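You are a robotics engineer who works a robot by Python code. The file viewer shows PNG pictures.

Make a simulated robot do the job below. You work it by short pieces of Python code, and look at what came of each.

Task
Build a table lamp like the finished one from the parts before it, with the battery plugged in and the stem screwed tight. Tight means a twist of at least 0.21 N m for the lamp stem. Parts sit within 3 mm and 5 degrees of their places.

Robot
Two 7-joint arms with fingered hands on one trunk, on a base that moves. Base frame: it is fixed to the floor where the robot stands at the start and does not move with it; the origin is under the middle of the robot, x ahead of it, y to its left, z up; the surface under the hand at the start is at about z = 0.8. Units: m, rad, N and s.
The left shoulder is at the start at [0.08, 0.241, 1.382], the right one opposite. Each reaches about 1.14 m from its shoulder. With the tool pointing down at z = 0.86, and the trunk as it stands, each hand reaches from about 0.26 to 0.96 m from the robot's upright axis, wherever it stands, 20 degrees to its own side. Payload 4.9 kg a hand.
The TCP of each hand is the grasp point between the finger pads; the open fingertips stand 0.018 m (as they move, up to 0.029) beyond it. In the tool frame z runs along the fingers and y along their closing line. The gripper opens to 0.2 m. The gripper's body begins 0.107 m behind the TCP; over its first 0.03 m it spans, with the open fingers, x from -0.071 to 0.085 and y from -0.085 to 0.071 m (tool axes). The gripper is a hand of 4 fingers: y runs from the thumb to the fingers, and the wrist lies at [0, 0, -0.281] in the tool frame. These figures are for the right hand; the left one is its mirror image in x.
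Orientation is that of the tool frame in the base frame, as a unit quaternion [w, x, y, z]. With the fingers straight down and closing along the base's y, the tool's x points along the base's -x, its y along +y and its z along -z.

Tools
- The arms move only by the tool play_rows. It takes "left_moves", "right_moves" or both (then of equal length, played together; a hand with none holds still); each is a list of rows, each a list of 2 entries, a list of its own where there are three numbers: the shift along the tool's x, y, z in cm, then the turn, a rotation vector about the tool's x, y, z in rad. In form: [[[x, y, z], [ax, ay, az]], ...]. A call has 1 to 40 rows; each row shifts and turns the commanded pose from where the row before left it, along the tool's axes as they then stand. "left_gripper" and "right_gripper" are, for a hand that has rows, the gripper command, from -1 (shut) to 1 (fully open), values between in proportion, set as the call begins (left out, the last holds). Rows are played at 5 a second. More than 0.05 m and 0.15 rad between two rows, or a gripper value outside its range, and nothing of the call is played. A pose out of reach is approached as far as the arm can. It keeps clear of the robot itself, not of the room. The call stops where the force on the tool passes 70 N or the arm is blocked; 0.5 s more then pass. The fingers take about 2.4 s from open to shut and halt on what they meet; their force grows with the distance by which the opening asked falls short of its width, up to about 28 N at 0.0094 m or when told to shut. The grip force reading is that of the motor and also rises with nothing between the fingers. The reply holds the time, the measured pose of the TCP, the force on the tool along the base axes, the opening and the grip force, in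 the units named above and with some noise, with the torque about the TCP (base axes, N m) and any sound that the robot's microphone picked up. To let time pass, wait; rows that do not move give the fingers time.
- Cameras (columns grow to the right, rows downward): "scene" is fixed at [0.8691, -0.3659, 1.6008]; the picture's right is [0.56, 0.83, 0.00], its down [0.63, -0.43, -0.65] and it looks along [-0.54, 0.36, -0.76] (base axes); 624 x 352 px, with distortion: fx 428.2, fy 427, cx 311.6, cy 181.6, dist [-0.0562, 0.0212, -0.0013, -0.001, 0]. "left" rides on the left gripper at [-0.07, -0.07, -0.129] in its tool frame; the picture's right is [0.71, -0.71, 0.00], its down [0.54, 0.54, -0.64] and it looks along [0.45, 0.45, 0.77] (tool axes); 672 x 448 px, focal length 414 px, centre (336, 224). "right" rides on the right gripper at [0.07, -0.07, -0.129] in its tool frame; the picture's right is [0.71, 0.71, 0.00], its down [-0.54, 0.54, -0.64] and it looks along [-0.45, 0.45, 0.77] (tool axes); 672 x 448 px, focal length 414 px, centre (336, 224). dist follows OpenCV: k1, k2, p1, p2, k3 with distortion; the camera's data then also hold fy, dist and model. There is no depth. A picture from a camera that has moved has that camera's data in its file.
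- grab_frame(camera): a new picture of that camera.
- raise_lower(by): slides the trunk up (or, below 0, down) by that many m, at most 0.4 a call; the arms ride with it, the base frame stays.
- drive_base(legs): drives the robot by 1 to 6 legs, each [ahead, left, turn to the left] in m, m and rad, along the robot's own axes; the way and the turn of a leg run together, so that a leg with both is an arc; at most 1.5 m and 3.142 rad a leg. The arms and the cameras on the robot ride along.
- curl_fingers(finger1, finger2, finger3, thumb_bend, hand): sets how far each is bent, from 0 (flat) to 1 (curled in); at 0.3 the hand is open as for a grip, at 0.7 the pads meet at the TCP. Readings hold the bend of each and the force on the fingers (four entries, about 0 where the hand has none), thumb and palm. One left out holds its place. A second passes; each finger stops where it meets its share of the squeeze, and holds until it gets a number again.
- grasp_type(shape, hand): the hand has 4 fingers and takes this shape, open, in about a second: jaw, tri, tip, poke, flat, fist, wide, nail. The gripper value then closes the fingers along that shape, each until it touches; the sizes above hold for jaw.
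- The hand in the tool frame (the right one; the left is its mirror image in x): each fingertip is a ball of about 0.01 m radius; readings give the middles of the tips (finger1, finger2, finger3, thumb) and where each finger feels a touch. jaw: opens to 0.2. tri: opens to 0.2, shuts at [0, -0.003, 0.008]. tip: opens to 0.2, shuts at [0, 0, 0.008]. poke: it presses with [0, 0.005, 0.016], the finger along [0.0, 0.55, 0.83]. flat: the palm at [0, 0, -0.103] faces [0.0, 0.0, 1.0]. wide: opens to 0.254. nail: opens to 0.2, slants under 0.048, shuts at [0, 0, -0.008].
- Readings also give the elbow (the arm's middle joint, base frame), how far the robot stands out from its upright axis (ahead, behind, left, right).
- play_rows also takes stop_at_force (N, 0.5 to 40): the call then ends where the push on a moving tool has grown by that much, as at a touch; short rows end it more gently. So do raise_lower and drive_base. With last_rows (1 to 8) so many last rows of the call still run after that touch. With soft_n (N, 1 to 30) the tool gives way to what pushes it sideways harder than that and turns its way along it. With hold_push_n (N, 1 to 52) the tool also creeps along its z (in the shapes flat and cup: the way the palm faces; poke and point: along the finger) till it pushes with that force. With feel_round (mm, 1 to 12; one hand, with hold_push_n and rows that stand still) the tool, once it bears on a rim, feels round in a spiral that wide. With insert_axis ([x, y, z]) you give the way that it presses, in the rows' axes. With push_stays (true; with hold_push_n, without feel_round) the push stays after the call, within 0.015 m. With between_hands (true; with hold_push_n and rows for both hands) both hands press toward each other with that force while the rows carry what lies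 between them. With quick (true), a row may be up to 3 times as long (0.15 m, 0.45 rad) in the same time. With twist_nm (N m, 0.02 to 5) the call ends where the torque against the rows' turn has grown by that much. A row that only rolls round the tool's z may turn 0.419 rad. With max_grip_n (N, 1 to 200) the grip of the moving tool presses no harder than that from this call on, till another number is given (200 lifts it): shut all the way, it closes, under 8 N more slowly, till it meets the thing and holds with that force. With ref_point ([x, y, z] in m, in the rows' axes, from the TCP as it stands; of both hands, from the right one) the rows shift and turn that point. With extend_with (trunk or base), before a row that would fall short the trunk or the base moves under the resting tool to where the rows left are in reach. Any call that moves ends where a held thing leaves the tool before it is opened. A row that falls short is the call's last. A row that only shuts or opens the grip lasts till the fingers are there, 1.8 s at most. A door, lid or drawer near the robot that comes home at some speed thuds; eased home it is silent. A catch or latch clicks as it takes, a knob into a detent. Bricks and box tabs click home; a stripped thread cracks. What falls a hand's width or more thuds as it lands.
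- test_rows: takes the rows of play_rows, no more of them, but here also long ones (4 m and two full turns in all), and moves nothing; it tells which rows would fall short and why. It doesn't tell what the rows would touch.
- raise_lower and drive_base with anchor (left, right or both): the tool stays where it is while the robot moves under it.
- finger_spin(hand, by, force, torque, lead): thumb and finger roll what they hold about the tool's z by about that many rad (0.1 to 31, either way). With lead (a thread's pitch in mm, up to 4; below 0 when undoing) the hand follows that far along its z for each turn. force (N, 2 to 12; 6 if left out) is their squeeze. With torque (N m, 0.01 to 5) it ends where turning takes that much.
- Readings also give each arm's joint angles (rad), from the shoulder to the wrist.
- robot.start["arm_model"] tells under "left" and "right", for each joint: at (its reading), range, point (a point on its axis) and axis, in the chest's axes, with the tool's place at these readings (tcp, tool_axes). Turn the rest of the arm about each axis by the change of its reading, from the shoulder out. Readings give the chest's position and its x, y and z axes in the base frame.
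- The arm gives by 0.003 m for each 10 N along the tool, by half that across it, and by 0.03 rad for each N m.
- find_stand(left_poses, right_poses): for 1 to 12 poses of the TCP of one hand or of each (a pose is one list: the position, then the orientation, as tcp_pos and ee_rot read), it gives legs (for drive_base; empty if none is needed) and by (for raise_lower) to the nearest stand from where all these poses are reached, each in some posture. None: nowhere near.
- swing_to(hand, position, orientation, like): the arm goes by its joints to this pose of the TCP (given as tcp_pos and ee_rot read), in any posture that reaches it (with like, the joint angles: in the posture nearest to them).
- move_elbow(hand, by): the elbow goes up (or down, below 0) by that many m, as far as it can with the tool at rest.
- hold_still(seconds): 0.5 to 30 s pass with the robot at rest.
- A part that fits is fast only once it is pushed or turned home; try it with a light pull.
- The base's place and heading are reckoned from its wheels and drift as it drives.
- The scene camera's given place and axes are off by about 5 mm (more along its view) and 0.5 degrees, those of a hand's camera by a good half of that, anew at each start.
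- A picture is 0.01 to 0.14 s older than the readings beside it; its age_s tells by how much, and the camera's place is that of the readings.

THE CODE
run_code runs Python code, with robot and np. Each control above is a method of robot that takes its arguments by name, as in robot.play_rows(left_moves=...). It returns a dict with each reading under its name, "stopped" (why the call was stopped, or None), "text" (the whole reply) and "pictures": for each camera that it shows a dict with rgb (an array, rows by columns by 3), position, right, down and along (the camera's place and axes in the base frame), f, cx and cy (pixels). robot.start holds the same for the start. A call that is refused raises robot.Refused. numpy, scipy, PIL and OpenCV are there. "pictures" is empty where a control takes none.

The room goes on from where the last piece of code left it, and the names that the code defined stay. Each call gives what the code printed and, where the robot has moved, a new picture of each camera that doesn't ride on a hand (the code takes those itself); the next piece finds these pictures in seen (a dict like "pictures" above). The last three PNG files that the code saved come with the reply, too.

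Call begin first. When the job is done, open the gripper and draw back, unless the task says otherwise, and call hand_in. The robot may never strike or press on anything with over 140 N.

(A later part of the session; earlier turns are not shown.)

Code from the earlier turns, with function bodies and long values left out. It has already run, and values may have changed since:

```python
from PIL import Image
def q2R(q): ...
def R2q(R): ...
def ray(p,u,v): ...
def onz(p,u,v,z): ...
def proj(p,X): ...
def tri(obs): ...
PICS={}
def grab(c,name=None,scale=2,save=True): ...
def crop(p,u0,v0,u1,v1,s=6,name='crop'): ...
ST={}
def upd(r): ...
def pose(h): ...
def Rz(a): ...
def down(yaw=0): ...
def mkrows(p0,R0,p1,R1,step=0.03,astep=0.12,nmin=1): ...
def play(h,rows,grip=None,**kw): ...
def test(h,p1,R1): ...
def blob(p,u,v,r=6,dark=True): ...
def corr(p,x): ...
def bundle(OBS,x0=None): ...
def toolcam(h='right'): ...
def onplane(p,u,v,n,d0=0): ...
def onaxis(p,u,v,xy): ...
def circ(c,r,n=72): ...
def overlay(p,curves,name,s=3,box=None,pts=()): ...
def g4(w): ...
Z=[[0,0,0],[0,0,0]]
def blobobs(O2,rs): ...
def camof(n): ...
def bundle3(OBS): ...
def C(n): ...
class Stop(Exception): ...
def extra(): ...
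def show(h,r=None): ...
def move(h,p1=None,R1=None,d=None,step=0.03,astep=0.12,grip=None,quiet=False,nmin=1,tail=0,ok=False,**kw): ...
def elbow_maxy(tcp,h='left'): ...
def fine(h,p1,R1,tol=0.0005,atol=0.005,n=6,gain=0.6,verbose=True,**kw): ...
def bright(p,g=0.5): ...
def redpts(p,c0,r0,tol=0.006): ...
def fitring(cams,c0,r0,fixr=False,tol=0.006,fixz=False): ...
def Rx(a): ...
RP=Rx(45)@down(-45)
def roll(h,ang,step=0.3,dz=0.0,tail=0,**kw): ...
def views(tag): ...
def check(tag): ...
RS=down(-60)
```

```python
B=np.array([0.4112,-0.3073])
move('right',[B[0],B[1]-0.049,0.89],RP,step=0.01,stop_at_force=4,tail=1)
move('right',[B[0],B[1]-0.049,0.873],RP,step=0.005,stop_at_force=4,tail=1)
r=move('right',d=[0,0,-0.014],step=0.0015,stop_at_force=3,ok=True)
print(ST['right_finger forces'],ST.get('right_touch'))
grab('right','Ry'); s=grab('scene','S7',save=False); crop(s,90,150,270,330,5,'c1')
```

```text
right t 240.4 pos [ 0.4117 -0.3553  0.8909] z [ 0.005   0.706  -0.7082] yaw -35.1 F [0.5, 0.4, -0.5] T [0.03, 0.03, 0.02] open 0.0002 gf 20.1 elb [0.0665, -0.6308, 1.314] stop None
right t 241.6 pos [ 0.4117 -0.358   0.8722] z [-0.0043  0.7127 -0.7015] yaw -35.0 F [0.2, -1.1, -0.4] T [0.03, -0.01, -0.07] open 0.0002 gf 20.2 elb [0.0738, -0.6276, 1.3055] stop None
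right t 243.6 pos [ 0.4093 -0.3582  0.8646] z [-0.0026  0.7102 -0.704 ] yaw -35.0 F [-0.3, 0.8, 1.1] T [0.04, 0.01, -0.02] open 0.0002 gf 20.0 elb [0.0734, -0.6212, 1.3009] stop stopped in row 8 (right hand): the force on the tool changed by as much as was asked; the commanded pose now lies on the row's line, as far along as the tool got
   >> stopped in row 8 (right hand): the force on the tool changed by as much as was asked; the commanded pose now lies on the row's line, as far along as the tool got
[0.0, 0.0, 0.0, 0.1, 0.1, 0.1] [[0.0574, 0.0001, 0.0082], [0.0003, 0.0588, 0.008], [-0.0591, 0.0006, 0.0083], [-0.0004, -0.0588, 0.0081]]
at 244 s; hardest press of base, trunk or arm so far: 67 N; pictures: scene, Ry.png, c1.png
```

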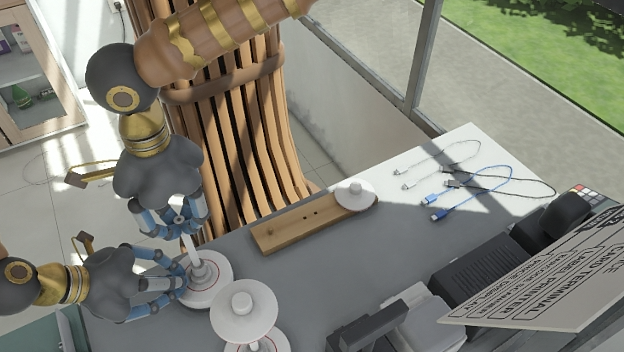

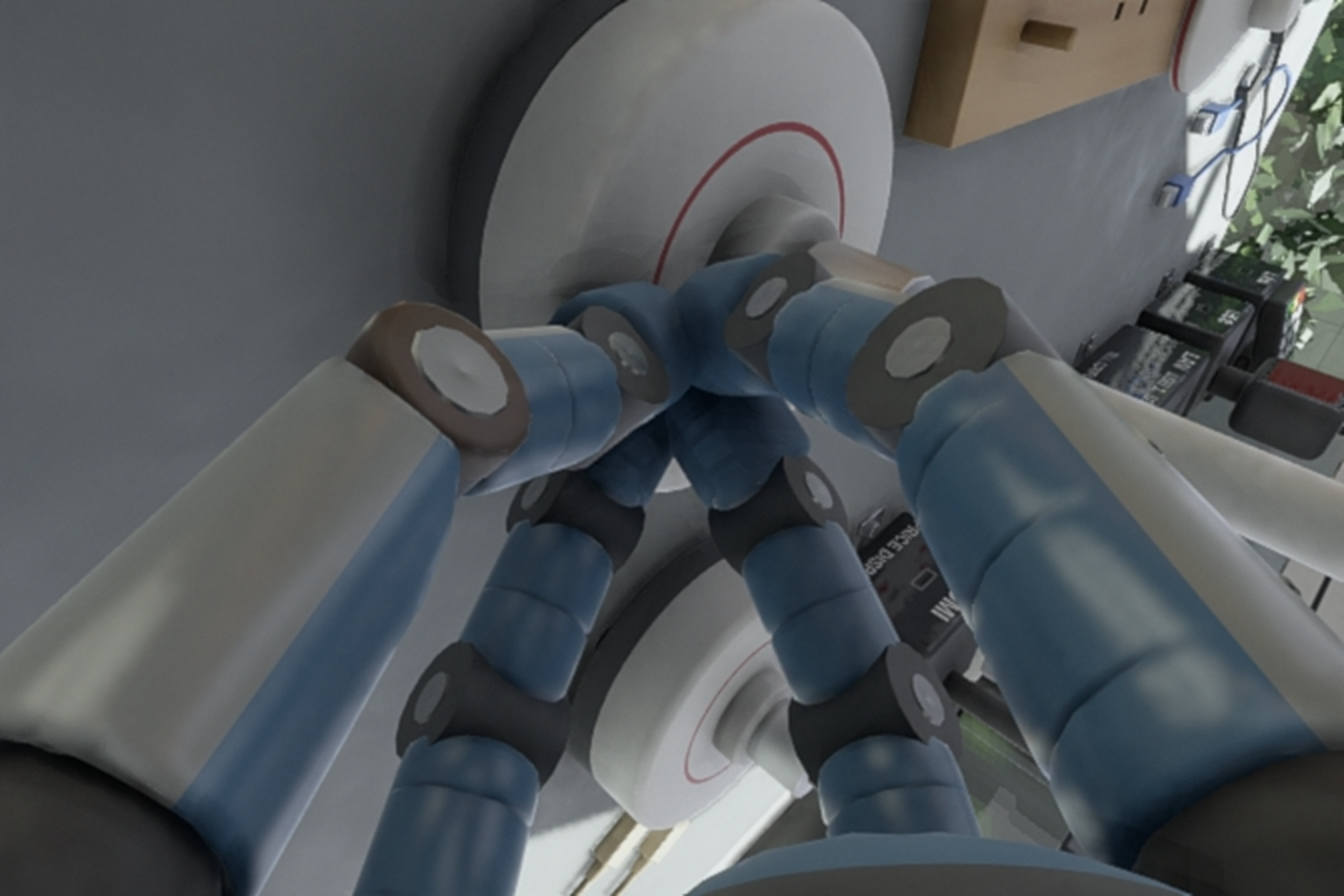

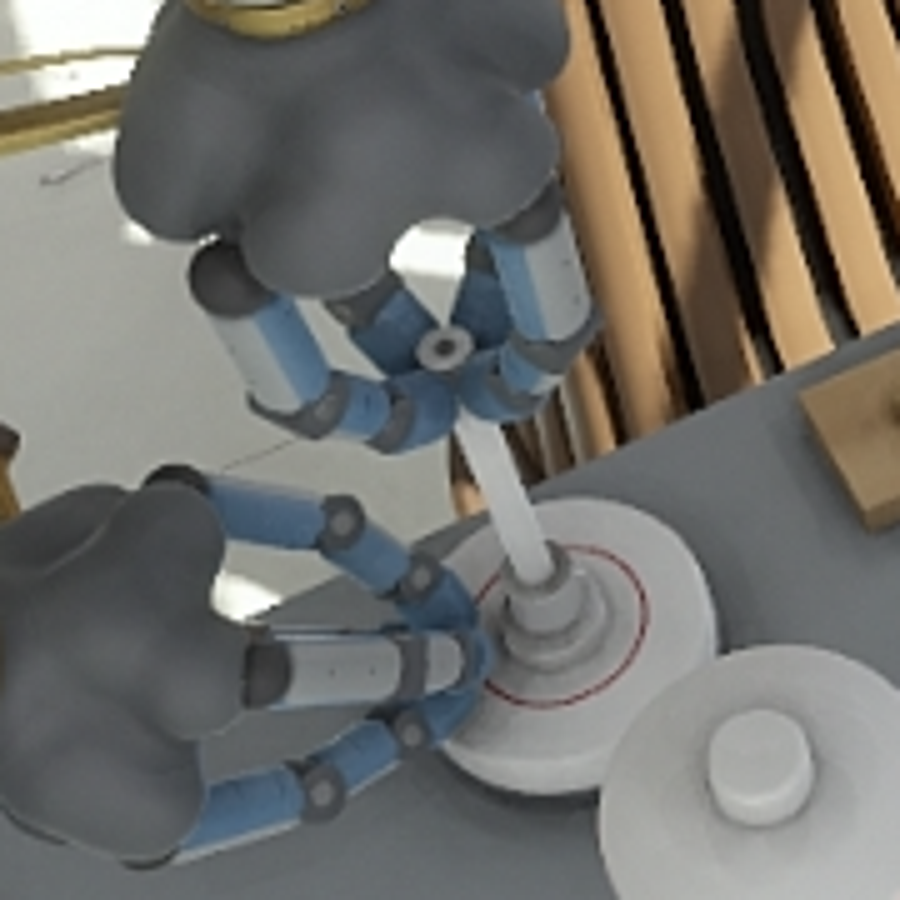

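```python
def upd(r):
    ST.clear(); ST.update({k:v for k,v in r.items() if k!='pictures'}); return r
ax=list(map(float,pose('right')[1].T@[0,0,-1]))
try:
    r=play('right',[Z]*10,hold_push_n=15,insert_axis=ax,push_stays=True); show('right')
except robot.Refused as e:
    print('refused',e)
    for i in range(5):
        move('right',d=[0,0,-0.0015],tail=3); print(ST.get('right_mean force'))
        if ST['right_mean force'][2]>13: break
print(ST.get('right_mean force'),ST['right_finger forces'],ST.get('right_touch'),ST['right_fingertips']); show('left')
```

```text
right t 245.8 pos [ 0.4104 -0.3574  0.8641] z [-0.0043  0.7093 -0.7049] yaw -35.1 F [-1.8, -1.8, 14.9] T [0.06, -0.08, 0.0] open 0.0002 gf 19.9 elb [0.0746, -0.6269, 1.2987] stop None
[-0.96, -1.17, 12.66] [0.1, 0.0, 0.0, 0.1, 0.0, 0.0] None [[0.0125, 0.0014, 0.0087], [0.0011, 0.0086, 0.0077], [-0.0105, 0.0024, 0.0098], [-0.0006, -0.0059, 0.0084]]
left t 245.8 pos [ 0.4098 -0.3063  1.0283] z [ 0.  0. -1.] yaw -60.0 F [1.8, 1.2, -0.8] T [0.02, 0.04, 0.03] open 0.0136 gf 18.3 elb [0.4912, 0.0639, 1.4797] stop None
at 246 s; hardest press of base, trunk or arm so far: 67 N; pictures: scene
```

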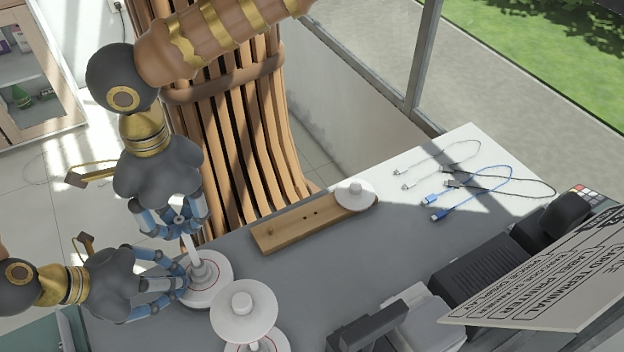

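```python
def st():
    p,R=pose('left')
    print('t',ST['time_s'],'L',p,'j7',ST['left_joint angles'][6],'F',ST['left_contact_force'],'T',ST['left_ft_torque'],'open',ST['left_opening'],'gf',ST['left_gripper_force'],'| R',ST['right_tcp_pos'],ST['right_contact_force'],ST['right_ft_torque']); extra()
move('left',d=[0.0007,0,0],tail=1,quiet=True)
play('left',[Z]*5,hold_push_n=3); st()
for i in range(5):
    r=roll('left',1.0,step=0.2,hold_push_n=3,twist_nm=0.15); st()
    if r['stopped']: break
grab('left','Lj'); grab('right','Rz')
```

```text
t 247.8 L [ 0.4103 -0.3059  1.0281] j7 2.429 F [0.2, 1.6, 1.3] T [0.01, 0.02, 0.0] open 0.0136 gf 18.3 | R [0.4104, -0.3573, 0.8641] [-2.0, -1.1, 14.8] [0.05, -0.04, 0.0]
t 249.3 L [ 0.4117 -0.3069  1.0271] j7 1.421 F [-0.1, 0.0, 3.1] T [0.0, -0.02, 0.0] open 0.0136 gf 18.0 | R [0.4104, -0.3573, 0.8641] [-1.2, -0.8, 14.7] [0.06, -0.07, 0.01]
t 250.8 L [ 0.4113 -0.3072  1.0269] j7 0.417 F [-2.0, -1.1, 1.0] T [-0.03, 0.03, 0.02] open 0.0136 gf 18.0 | R [0.4103, -0.3574, 0.8641] [-1.1, -0.6, 14.9] [0.06, -0.11, -0.02]
t 252.3 L [ 0.4102 -0.3068  1.0266] j7 -0.588 F [-3.2, -0.4, 2.2] T [0.01, 0.02, 0.05] open 0.0136 gf 18.0 | R [0.4104, -0.3573, 0.864] [-0.8, -0.9, 14.7] [0.06, -0.11, 0.01]
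t 253.7 L [ 0.4112 -0.3067  1.0272] j7 -1.58 F [-3.2, 1.7, 3.4] T [0.03, -0.01, 0.0] open 0.0139 gf 17.9 | R [0.4104, -0.357, 0.864] [-0.7, 0.3, 14.1] [0.06, -0.04, -0.03]
t 255.2 L [ 0.4116 -0.3067  1.0271] j7 -2.58 F [-0.5, 1.4, 2.0] T [0.03, 0.0, 0.03] open 0.0139 gf 18.2 | R [0.4104, -0.3571, 0.8639] [-1.5, -1.2, 14.7] [0.1, -0.08, 0.0]
at 255 s; hardest press of base, trunk or arm so far: 67 N; pictures: scene, Lj.png, Rz.png
```

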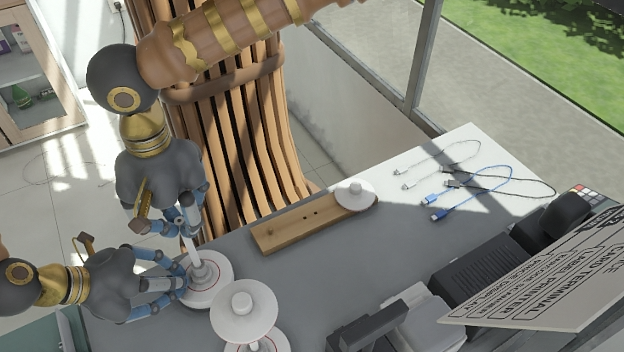

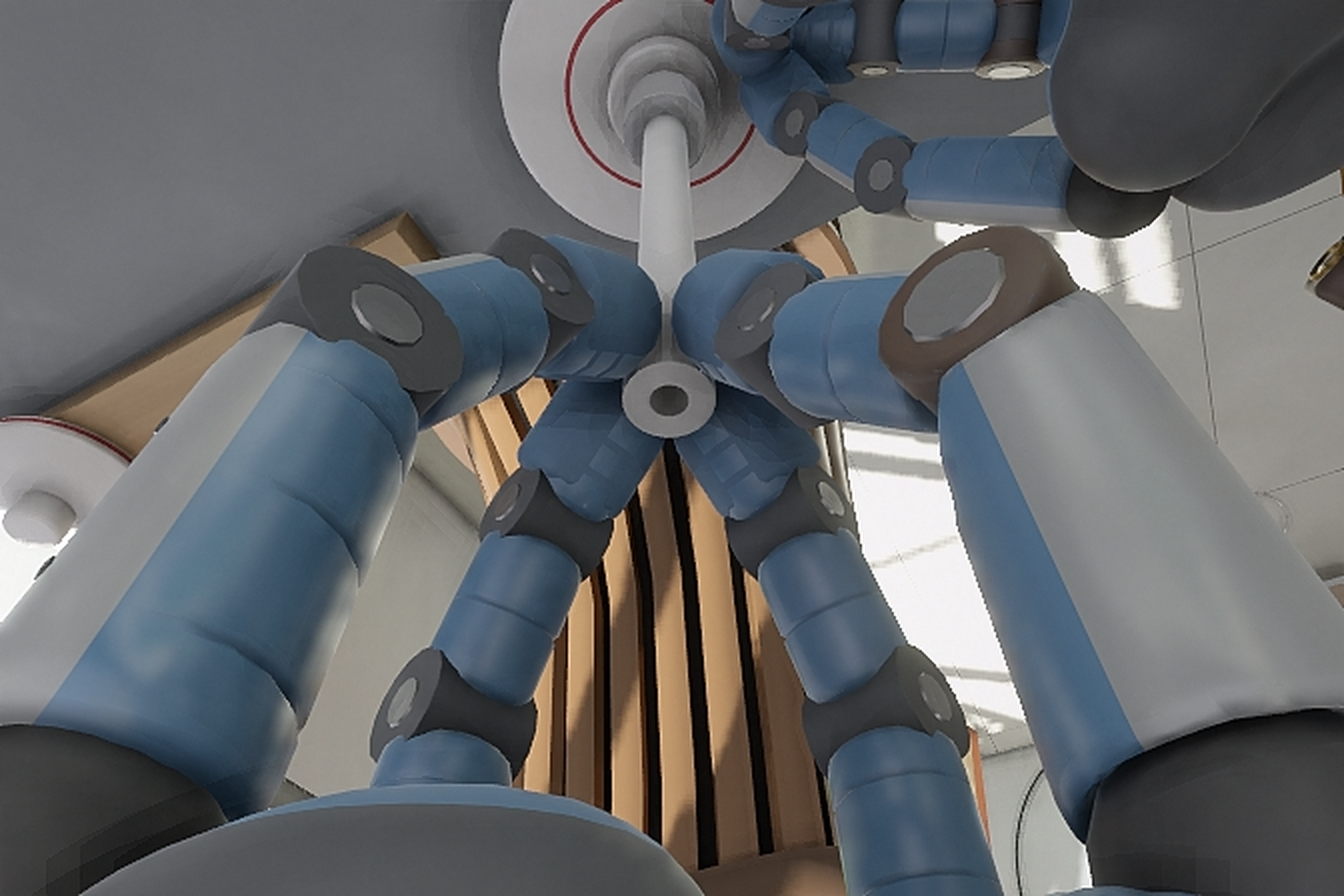

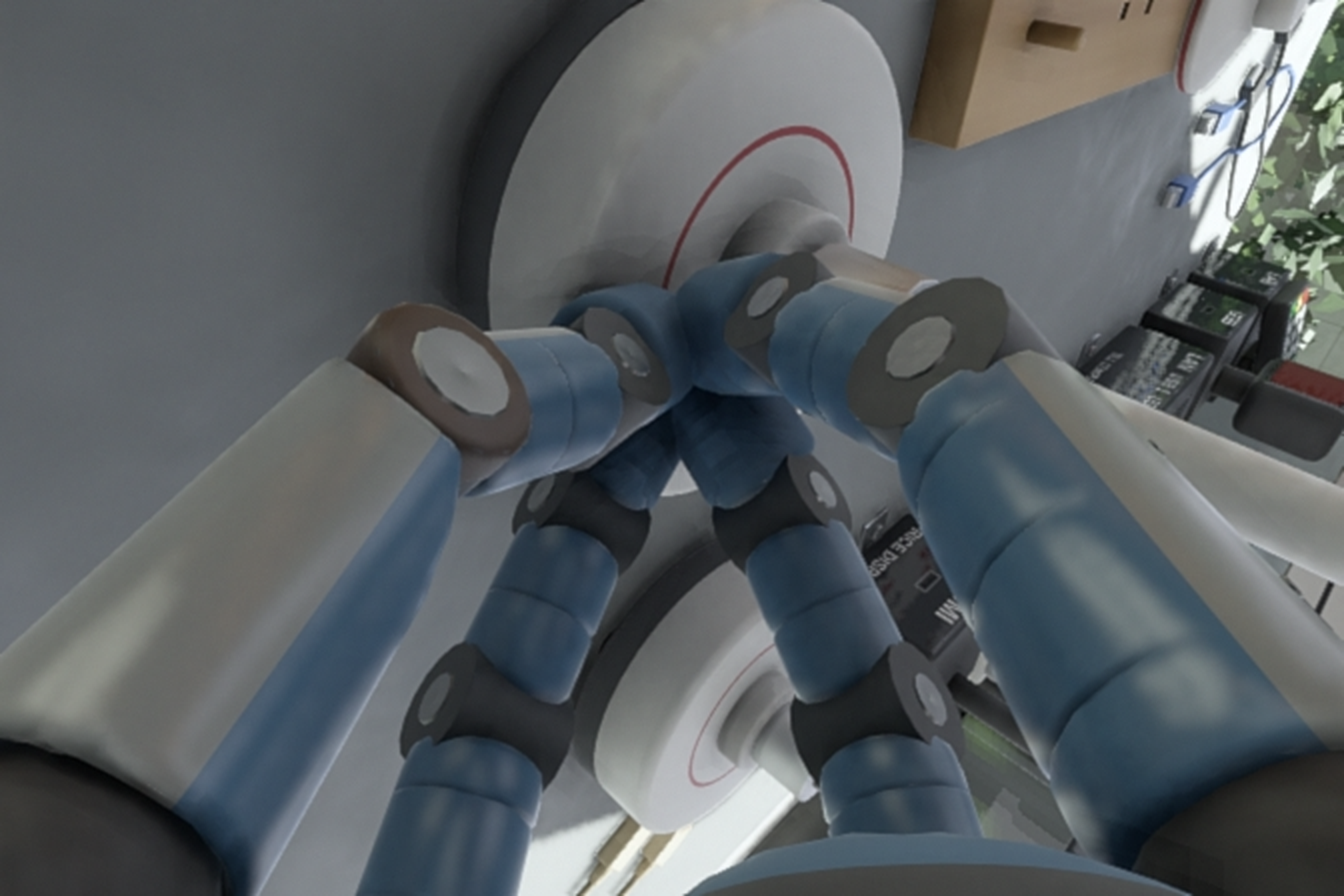

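```python
AX=np.array([0.4110,-0.3068])
def rewind(j=2.5,z=None):
    z=z or pose('left')[0][2]
    play('left',[Z]*2,g4(0.042))
    roll('left',-(j-ST['left_joint angles'][6]),step=0.35,tail=2)
    p,R=pose('left'); yaw=np.degrees(np.arctan2(-R[1,0],-R[0,0]))
    fine('left',[*AX,z],down(yaw),tol=0.001,atol=0.008,n=3,verbose=False)
    return z
def regrip(f=18):
    play('left',[Z]*2,-1,max_grip_n=f); play('left',[Z]*3); st(); print(ST['left_finger forces'])
def stroke(tw=0.15,jend=-2.6,step=0.2,chunk=1.7):
    while ST['left_joint angles'][6]>jend+0.1:
        r=roll('left',min(chunk,ST['left_joint angles'][6]-jend),step=step,hold_push_n=3,twist_nm=tw); st()
        if r['stopped']: return True
    return False
rewind(); p=grab('left','Lk'); regrip(); stroke()
grab('right','Rz2')
```

```text
left t 261.8 pos [ 0.4118 -0.3071  1.0261] z [-0.0008  0.0027 -1.    ] yaw -55.8 F [0.6, -0.5, 0.0] T [0.01, 0.01, -0.01] open 0.0419 gf 0.1 elb [0.466, 0.1077, 1.3472] stop None
t 264.8 L [ 0.4114 -0.3068  1.0256] j7 2.393 F [-2.0, -0.1, 0.8] T [0.02, 0.03, -0.01] open 0.0112 gf 18.0 | R [0.4097, -0.3579, 0.8615] [-0.2, -0.3, 15.4] [0.09, -0.06, 0.02]
[16.2, 15.0, 17.1, 0.0, 16.8, 0.0]
t 267.1 L [ 0.4111 -0.3053  1.0262] j7 0.74 F [-2.1, 2.1, 1.9] T [-0.01, 0.03, 0.03] open 0.0114 gf 18.0 | R [0.4098, -0.3575, 0.8614] [-1.5, 0.4, 14.4] [0.08, -0.11, -0.01]
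t 269.5 L [ 0.4136 -0.3072  1.025 ] j7 -0.941 F [3.4, 1.2, 2.4] T [0.02, 0.01, 0.03] open 0.0114 gf 17.8 | R [0.4098, -0.3578, 0.8614] [-0.8, -0.4, 14.8] [0.09, -0.04, 0.02]
t 271.7 L [ 0.4137 -0.3083  1.0238] j7 -2.58 F [2.4, 1.6, 1.8] T [0.02, 0.04, 0.04] open 0.0112 gf 18.3 | R [0.41, -0.3583, 0.8625] [-1.0, 1.4, 14.7] [0.13, -0.06, 0.05]
at 272 s; hardest press of base, trunk or arm so far: 67 N; pictures: scene, Lk.png, Rz2.png
```

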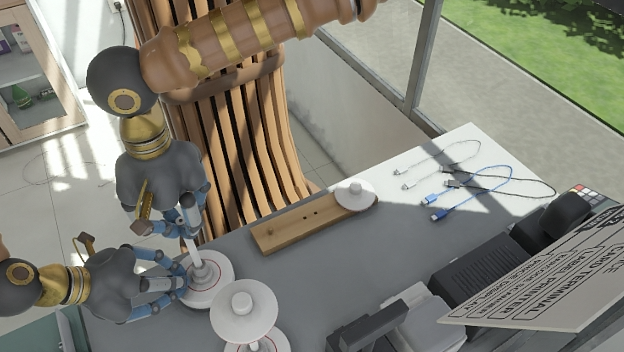

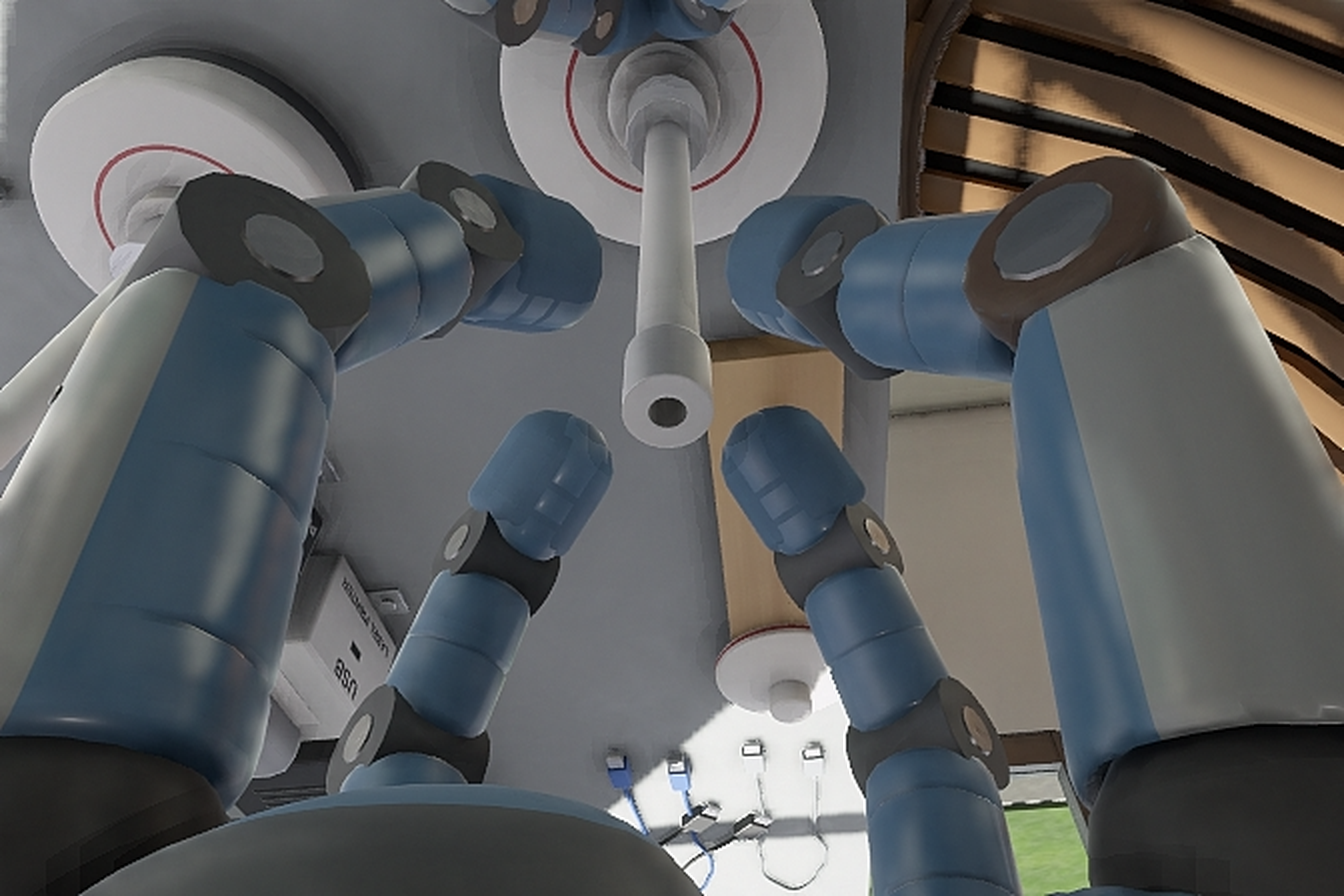

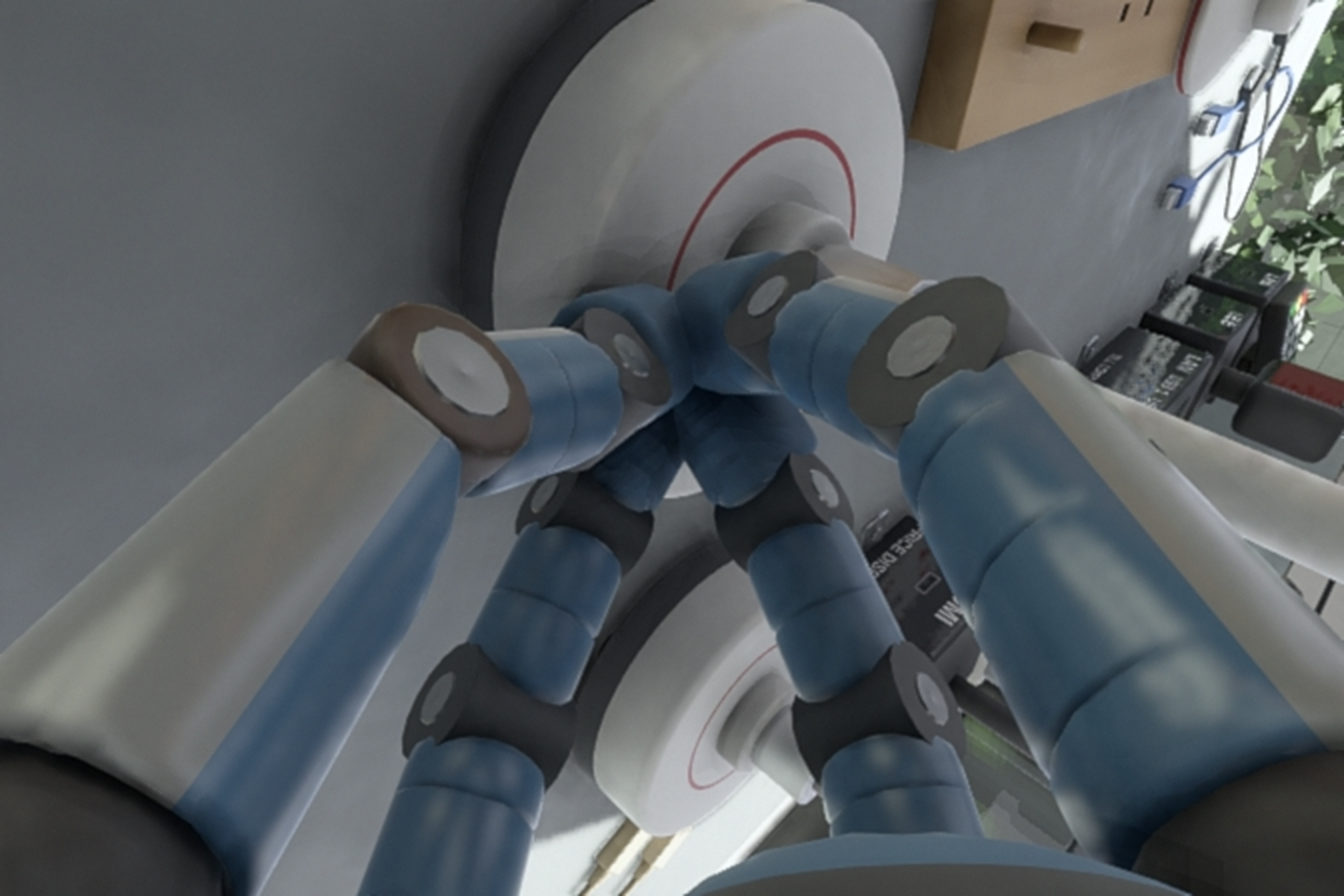

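```python
def toph(name):
    p=grab('left',name,save=False); u,v=blob(p,334,200,r=16); u,v=blob(p,u,v,r=16)
    X=onaxis(C(name),u,v,pose('left')[0][:2]); print('head top',round(u,1),round(v,1),X,'below TCP by',round(pose('left')[0][2]-X[2],4)); return X
rewind(z=1.0285); toph('Ll'); regrip(); toph('Lm'); done=stroke()
print(done); grab('left','Ln')
```

```text
left t 278.3 pos [ 0.4112 -0.3071  1.0275] z [ 0.0009  0.0018 -1.    ] yaw -54.6 F [-0.5, -0.1, -0.6] T [0.01, 0.02, 0.0] open 0.041 gf 0.0 elb [0.4168, 0.1093, 1.2627] stop None
head top 330.8 204.7 [ 0.4115 -0.3072  1.0303] below TCP by -0.0028
t 280.8 L [ 0.41   -0.3069  1.0272] j7 2.278 F [0.2, 0.7, 1.0] T [0.01, -0.02, -0.01] open 0.0116 gf 12.3 | R [0.4101, -0.3584, 0.8625] [-2.5, 2.0, 15.4] [0.1, -0.05, 0.04]
[11.2, 13.7, 12.0, 0.0, 10.3, 0.1]
head top 329.4 205.8 [ 0.4118 -0.3073  1.0315] below TCP by -0.0043
t 283.2 L [ 0.4107 -0.3067  1.0249] j7 0.684 F [-0.8, 2.0, 5.7] T [0.02, -0.07, 0.05] open 0.0118 gf 17.9 | R [0.4101, -0.358, 0.8626] [-0.3, -0.1, 14.6] [0.1, -0.1, -0.01]
t 285.5 L [ 0.4132 -0.3066  1.0265] j7 -0.956 F [3.9, 1.7, 1.3] T [0.02, 0.01, 0.01] open 0.0116 gf 18.0 | R [0.4101, -0.3576, 0.8625] [-0.7, 1.4, 13.5] [0.13, -0.09, 0.06]
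t 287.8 L [ 0.4129 -0.3074  1.0247] j7 -2.574 F [3.5, 0.7, 3.0] T [0.07, -0.03, 0.0] open 0.0118 gf 18.5 | R [0.4096, -0.3569, 0.8618] [-0.9, 2.0, 15.4] [0.15, -0.09, 0.01]
False
at 288 s; hardest press of base, trunk or arm so far: 67 N; pictures: scene, Ln.png
```

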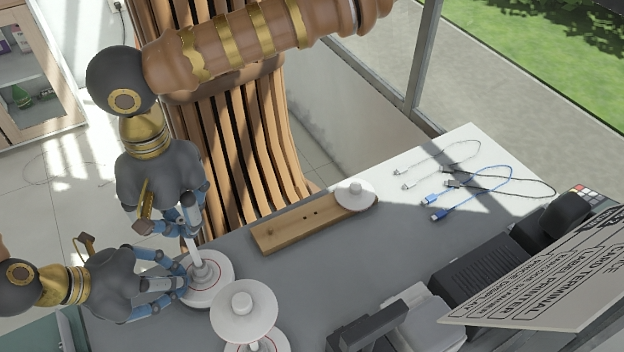

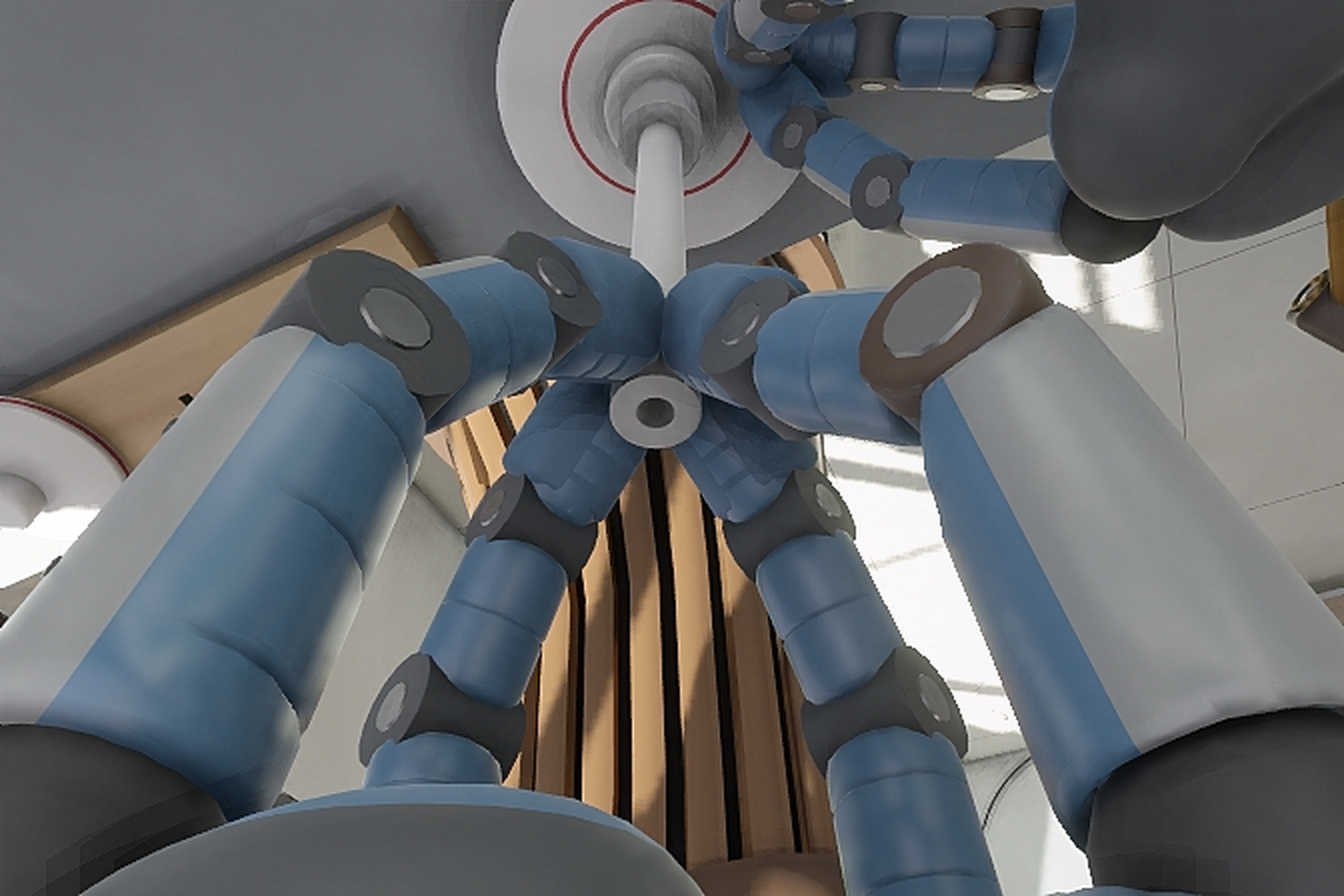

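```python
grab('right','Rz3',save=False)
def strip(names,box=(350,85,490,165),s=6,out='c1'):
    ims=[np.array(Image.fromarray(PICS[n]['rgb']).crop(box).resize(((box[2]-box[0])*s,(box[3]-box[1])*s),Image.BICUBIC)) for n in names]
    if len(ims)%2: ims.append(ims[0]*0)
    Image.fromarray(np.concatenate([np.concatenate(ims[i:i+2],1) for i in range(0,len(ims),2)],0)).save(out+'.png')
strip(['Ry','Rz','Rz2','Rz3'],s=5)
print(ST['left_joint angles'],ST['left_elbow'],ST['left_fingertips'],ST.get('left_touch'))
```

```text
[-0.257, 1.293, -1.78, 1.545, 1.285, -1.363, -2.574] [0.4814, 0.0913, 1.4041] [[-0.0141, -0.0009, 0.0085], [-0.001, 0.018, 0.0088], [0.0151, 0.0005, 0.008], [0.0005, -0.0111, 0.0069]] [[-0.0074, 0.0015, 0.0082], [-0.002, 0.0119, 0.0086], [0.0095, 0.0016, 0.008], [-0.0012, -0.0068, 0.0065]]
at 288 s; hardest press of base, trunk or arm so far: 67 N; pictures: c1.png
```

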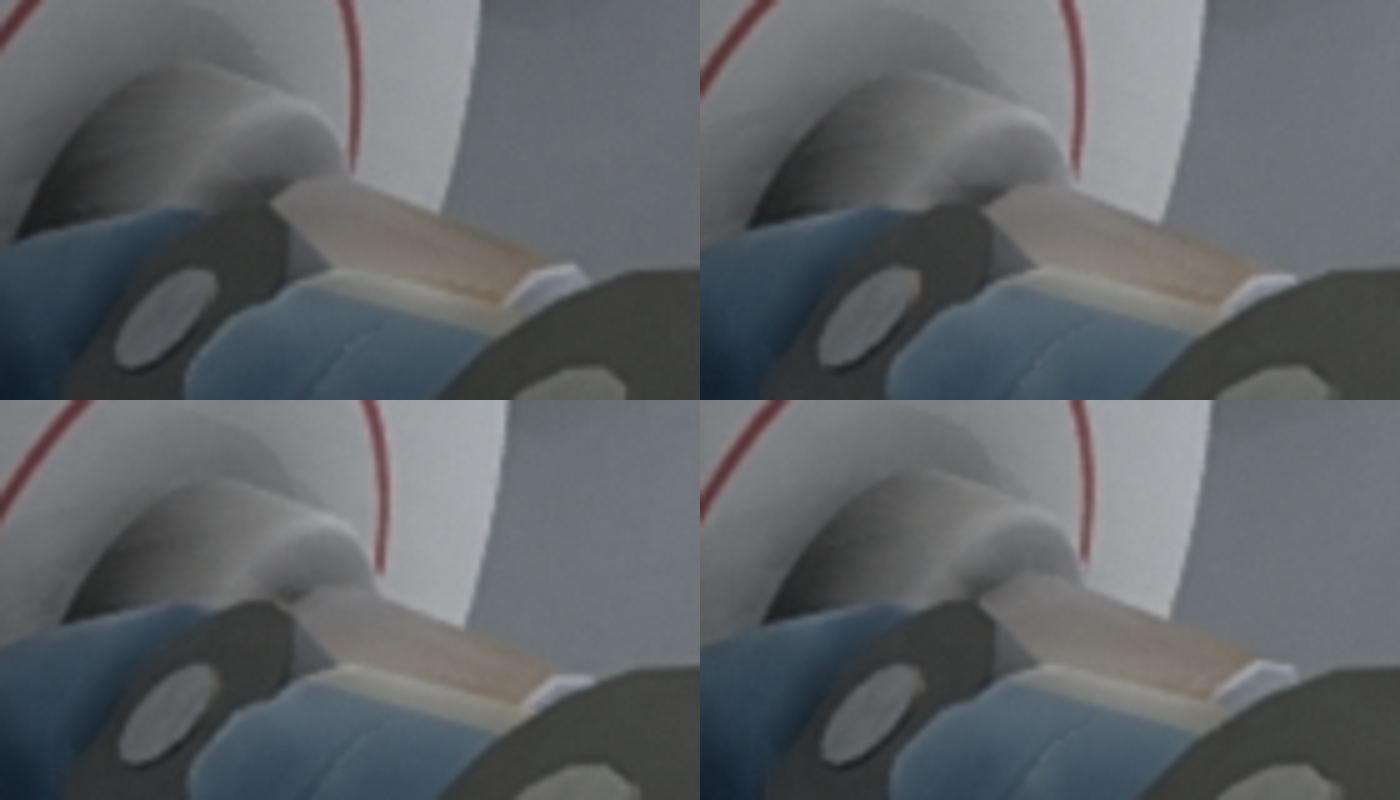

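```python
def rewind2(j=2.4,z=1.031,vt=195.5):
    rewind(j,z)
    for i in range(2):
        p=grab('left','Ll',save=False); u,v=blob(p,334,200,r=18); u,v=blob(p,u,v,r=16); print('head',round(u,1),round(v,1))
        if abs(v-vt)<2 and abs(u-333.5)<3: break
        R=pose('left')[1]; rt=R@np.array([0.707,-0.707,0])
        move('left',d=np.array([0,0,np.clip((v-vt)/1.5*0.001,-0.004,0.004)*0.8])+rt*np.clip((u-333.5)*0.0004,-0.002,0.002)*0.8,tail=2,quiet=True)
    show('left')
def regrip(f=18):
    play('left',[Z]*2,-1,max_grip_n=f); play('left',[Z]*6); st(); print(ST['left_finger forces'],ST['left_fingertips'])
rewind2(); regrip(); grab('left','Lo'); done=stroke(); print(done); grab('right','Rz4',save=False)
strip(['Ry','Rz3','Rz4'],s=5)
```

```text
left t 295.6 pos [ 0.4105 -0.3062  1.0307] z [ 0.0027  0.0008 -1.    ] yaw -58.6 F [0.6, 0.5, 0.1] T [0.03, 0.0, -0.01] open 0.0426 gf 0.1 elb [0.3714, 0.1007, 1.2188] stop None
head 333.6 195.8
left t 295.6 pos [ 0.4105 -0.3062  1.0307] z [ 0.0027  0.0008 -1.    ] yaw -58.6 F [0.6, 0.5, 0.1] T [0.03, 0.0, -0.01] open 0.0426 gf 0.1 elb [0.3714, 0.1007, 1.2188] stop None
t 298.9 L [ 0.4105 -0.3072  1.0305] j7 2.087 F [-1.4, -0.7, -0.5] T [-0.01, 0.01, 0.01] open 0.0114 gf 18.2 | R [0.4096, -0.357, 0.8618] [-1.3, 3.0, 15.0] [0.16, -0.08, 0.03]
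[16.4, 16.4, 15.8, 0.0, 16.8, 0.0] [[-0.0143, -0.0015, 0.0081], [0.0006, 0.017, 0.0085], [0.0171, 0.0009, 0.008], [0.0002, -0.0126, 0.0077]]
t 301.2 L [ 0.4101 -0.306   1.0304] j7 0.532 F [-2.6, 2.4, 4.0] T [0.05, 0.04, 0.02] open 0.0114 gf 18.5 | R [0.4098, -0.3573, 0.8617] [-0.4, 2.1, 13.8] [0.12, -0.04, 0.01]
t 303.4 L [ 0.4122 -0.3055  1.0299] j7 -1.063 F [4.3, 1.1, 1.7] T [0.02, -0.04, 0.05] open 0.0109 gf 17.9 | R [0.4097, -0.3574, 0.8617] [-0.9, 1.8, 14.8] [0.15, -0.04, 0.05]
t 305.5 L [ 0.4134 -0.3059  1.028 ] j7 -2.557 F [3.9, -0.2, 2.6] T [0.05, -0.05, -0.01] open 0.011 gf 17.7 | R [0.4096, -0.3568, 0.8617] [-0.8, 4.1, 15.4] [0.15, -0.08, 0.03]
False
at 306 s; hardest press of base, trunk or arm so far: 67 N; pictures: scene, Lo.png, c1.png
```

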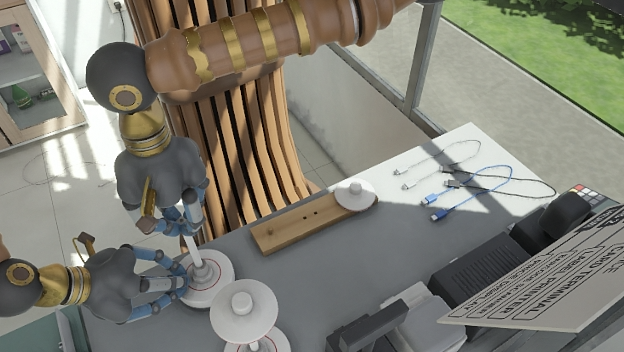

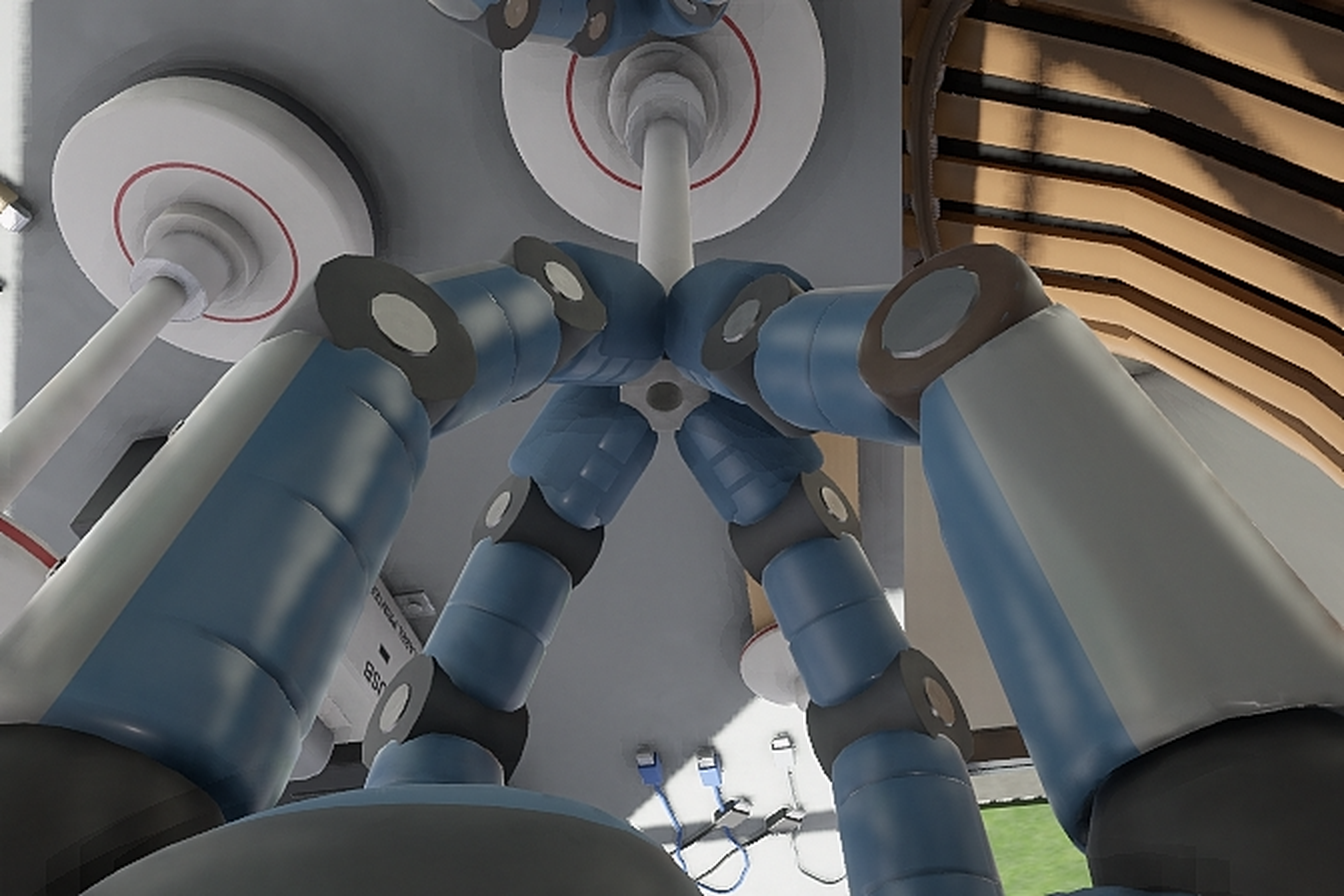

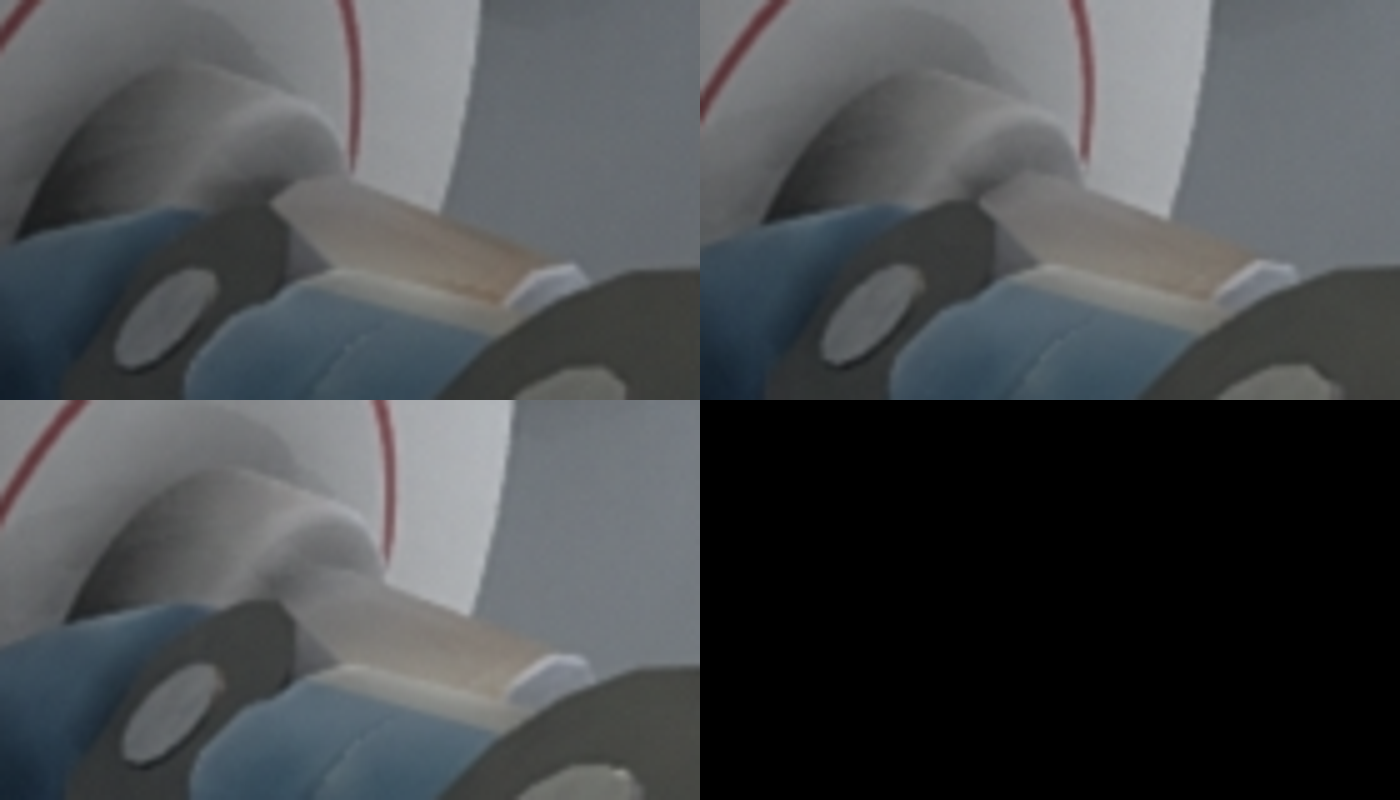

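```python
rewind2(z=1.026,vt=203); regrip(); done=stroke(); print(done); grab('right','Rz5',save=False); grab('left','Lp')
strip(['Ry','Rz3','Rz4','Rz5'],s=5)
```

```text
left t 311.7 pos [ 0.4113 -0.3076  1.0266] z [ 0.0046  0.0043 -1.    ] yaw -57.1 F [0.3, -0.1, 1.0] T [-0.01, 0.02, -0.01] open 0.0411 gf 0.1 elb [0.3303, 0.0883, 1.1908] stop None
head 335.1 203.3
left t 311.7 pos [ 0.4113 -0.3076  1.0266] z [ 0.0046  0.0043 -1.    ] yaw -57.1 F [0.3, -0.1, 1.0] T [-0.01, 0.02, -0.01] open 0.0411 gf 0.1 elb [0.3303, 0.0883, 1.1908] stop None
t 315.7 L [ 0.4113 -0.3069  1.0254] j7 2.002 F [-1.1, -1.0, 0.5] T [-0.01, 0.01, 0.02] open 0.0138 gf 18.2 | R [0.4096, -0.3569, 0.8617] [-1.6, 2.9, 14.5] [0.13, -0.14, 0.01]
[13.2, 17.5, 15.5, 0.0, 14.7, 0.0] [[-0.0129, -0.0012, 0.0068], [0.0004, 0.0167, 0.0078], [0.0186, -0.0004, 0.0067], [0.0, -0.013, 0.0074]]
t 318.0 L [ 0.4096 -0.3055  1.0256] j7 0.466 F [-3.5, 2.4, 2.9] T [0.05, 0.03, 0.02] open 0.0133 gf 17.7 | R [0.4097, -0.3572, 0.8615] [-0.7, 2.4, 13.7] [0.15, -0.1, -0.01]
t 320.4 L [ 0.414  -0.3052  1.0256] j7 -1.105 F [4.9, 2.1, 5.0] T [0.0, 0.01, -0.01] open 0.0144 gf 17.9 | R [0.4104, -0.3587, 0.8616] [-1.3, 2.4, 15.5] [0.17, -0.01, 0.02]
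t 322.5 L [ 0.4143 -0.3055  1.0251] j7 -2.513 F [4.4, 0.7, 1.2] T [0.05, -0.03, 0.04] open 0.0139 gf 18.2 | R [0.4084, -0.3562, 0.8625] [-1.7, 1.9, 16.8] [0.11, -0.04, 0.04]
False
at 323 s; hardest press of base, trunk or arm so far: 67 N; pictures: scene, Lp.png, c1.png
```

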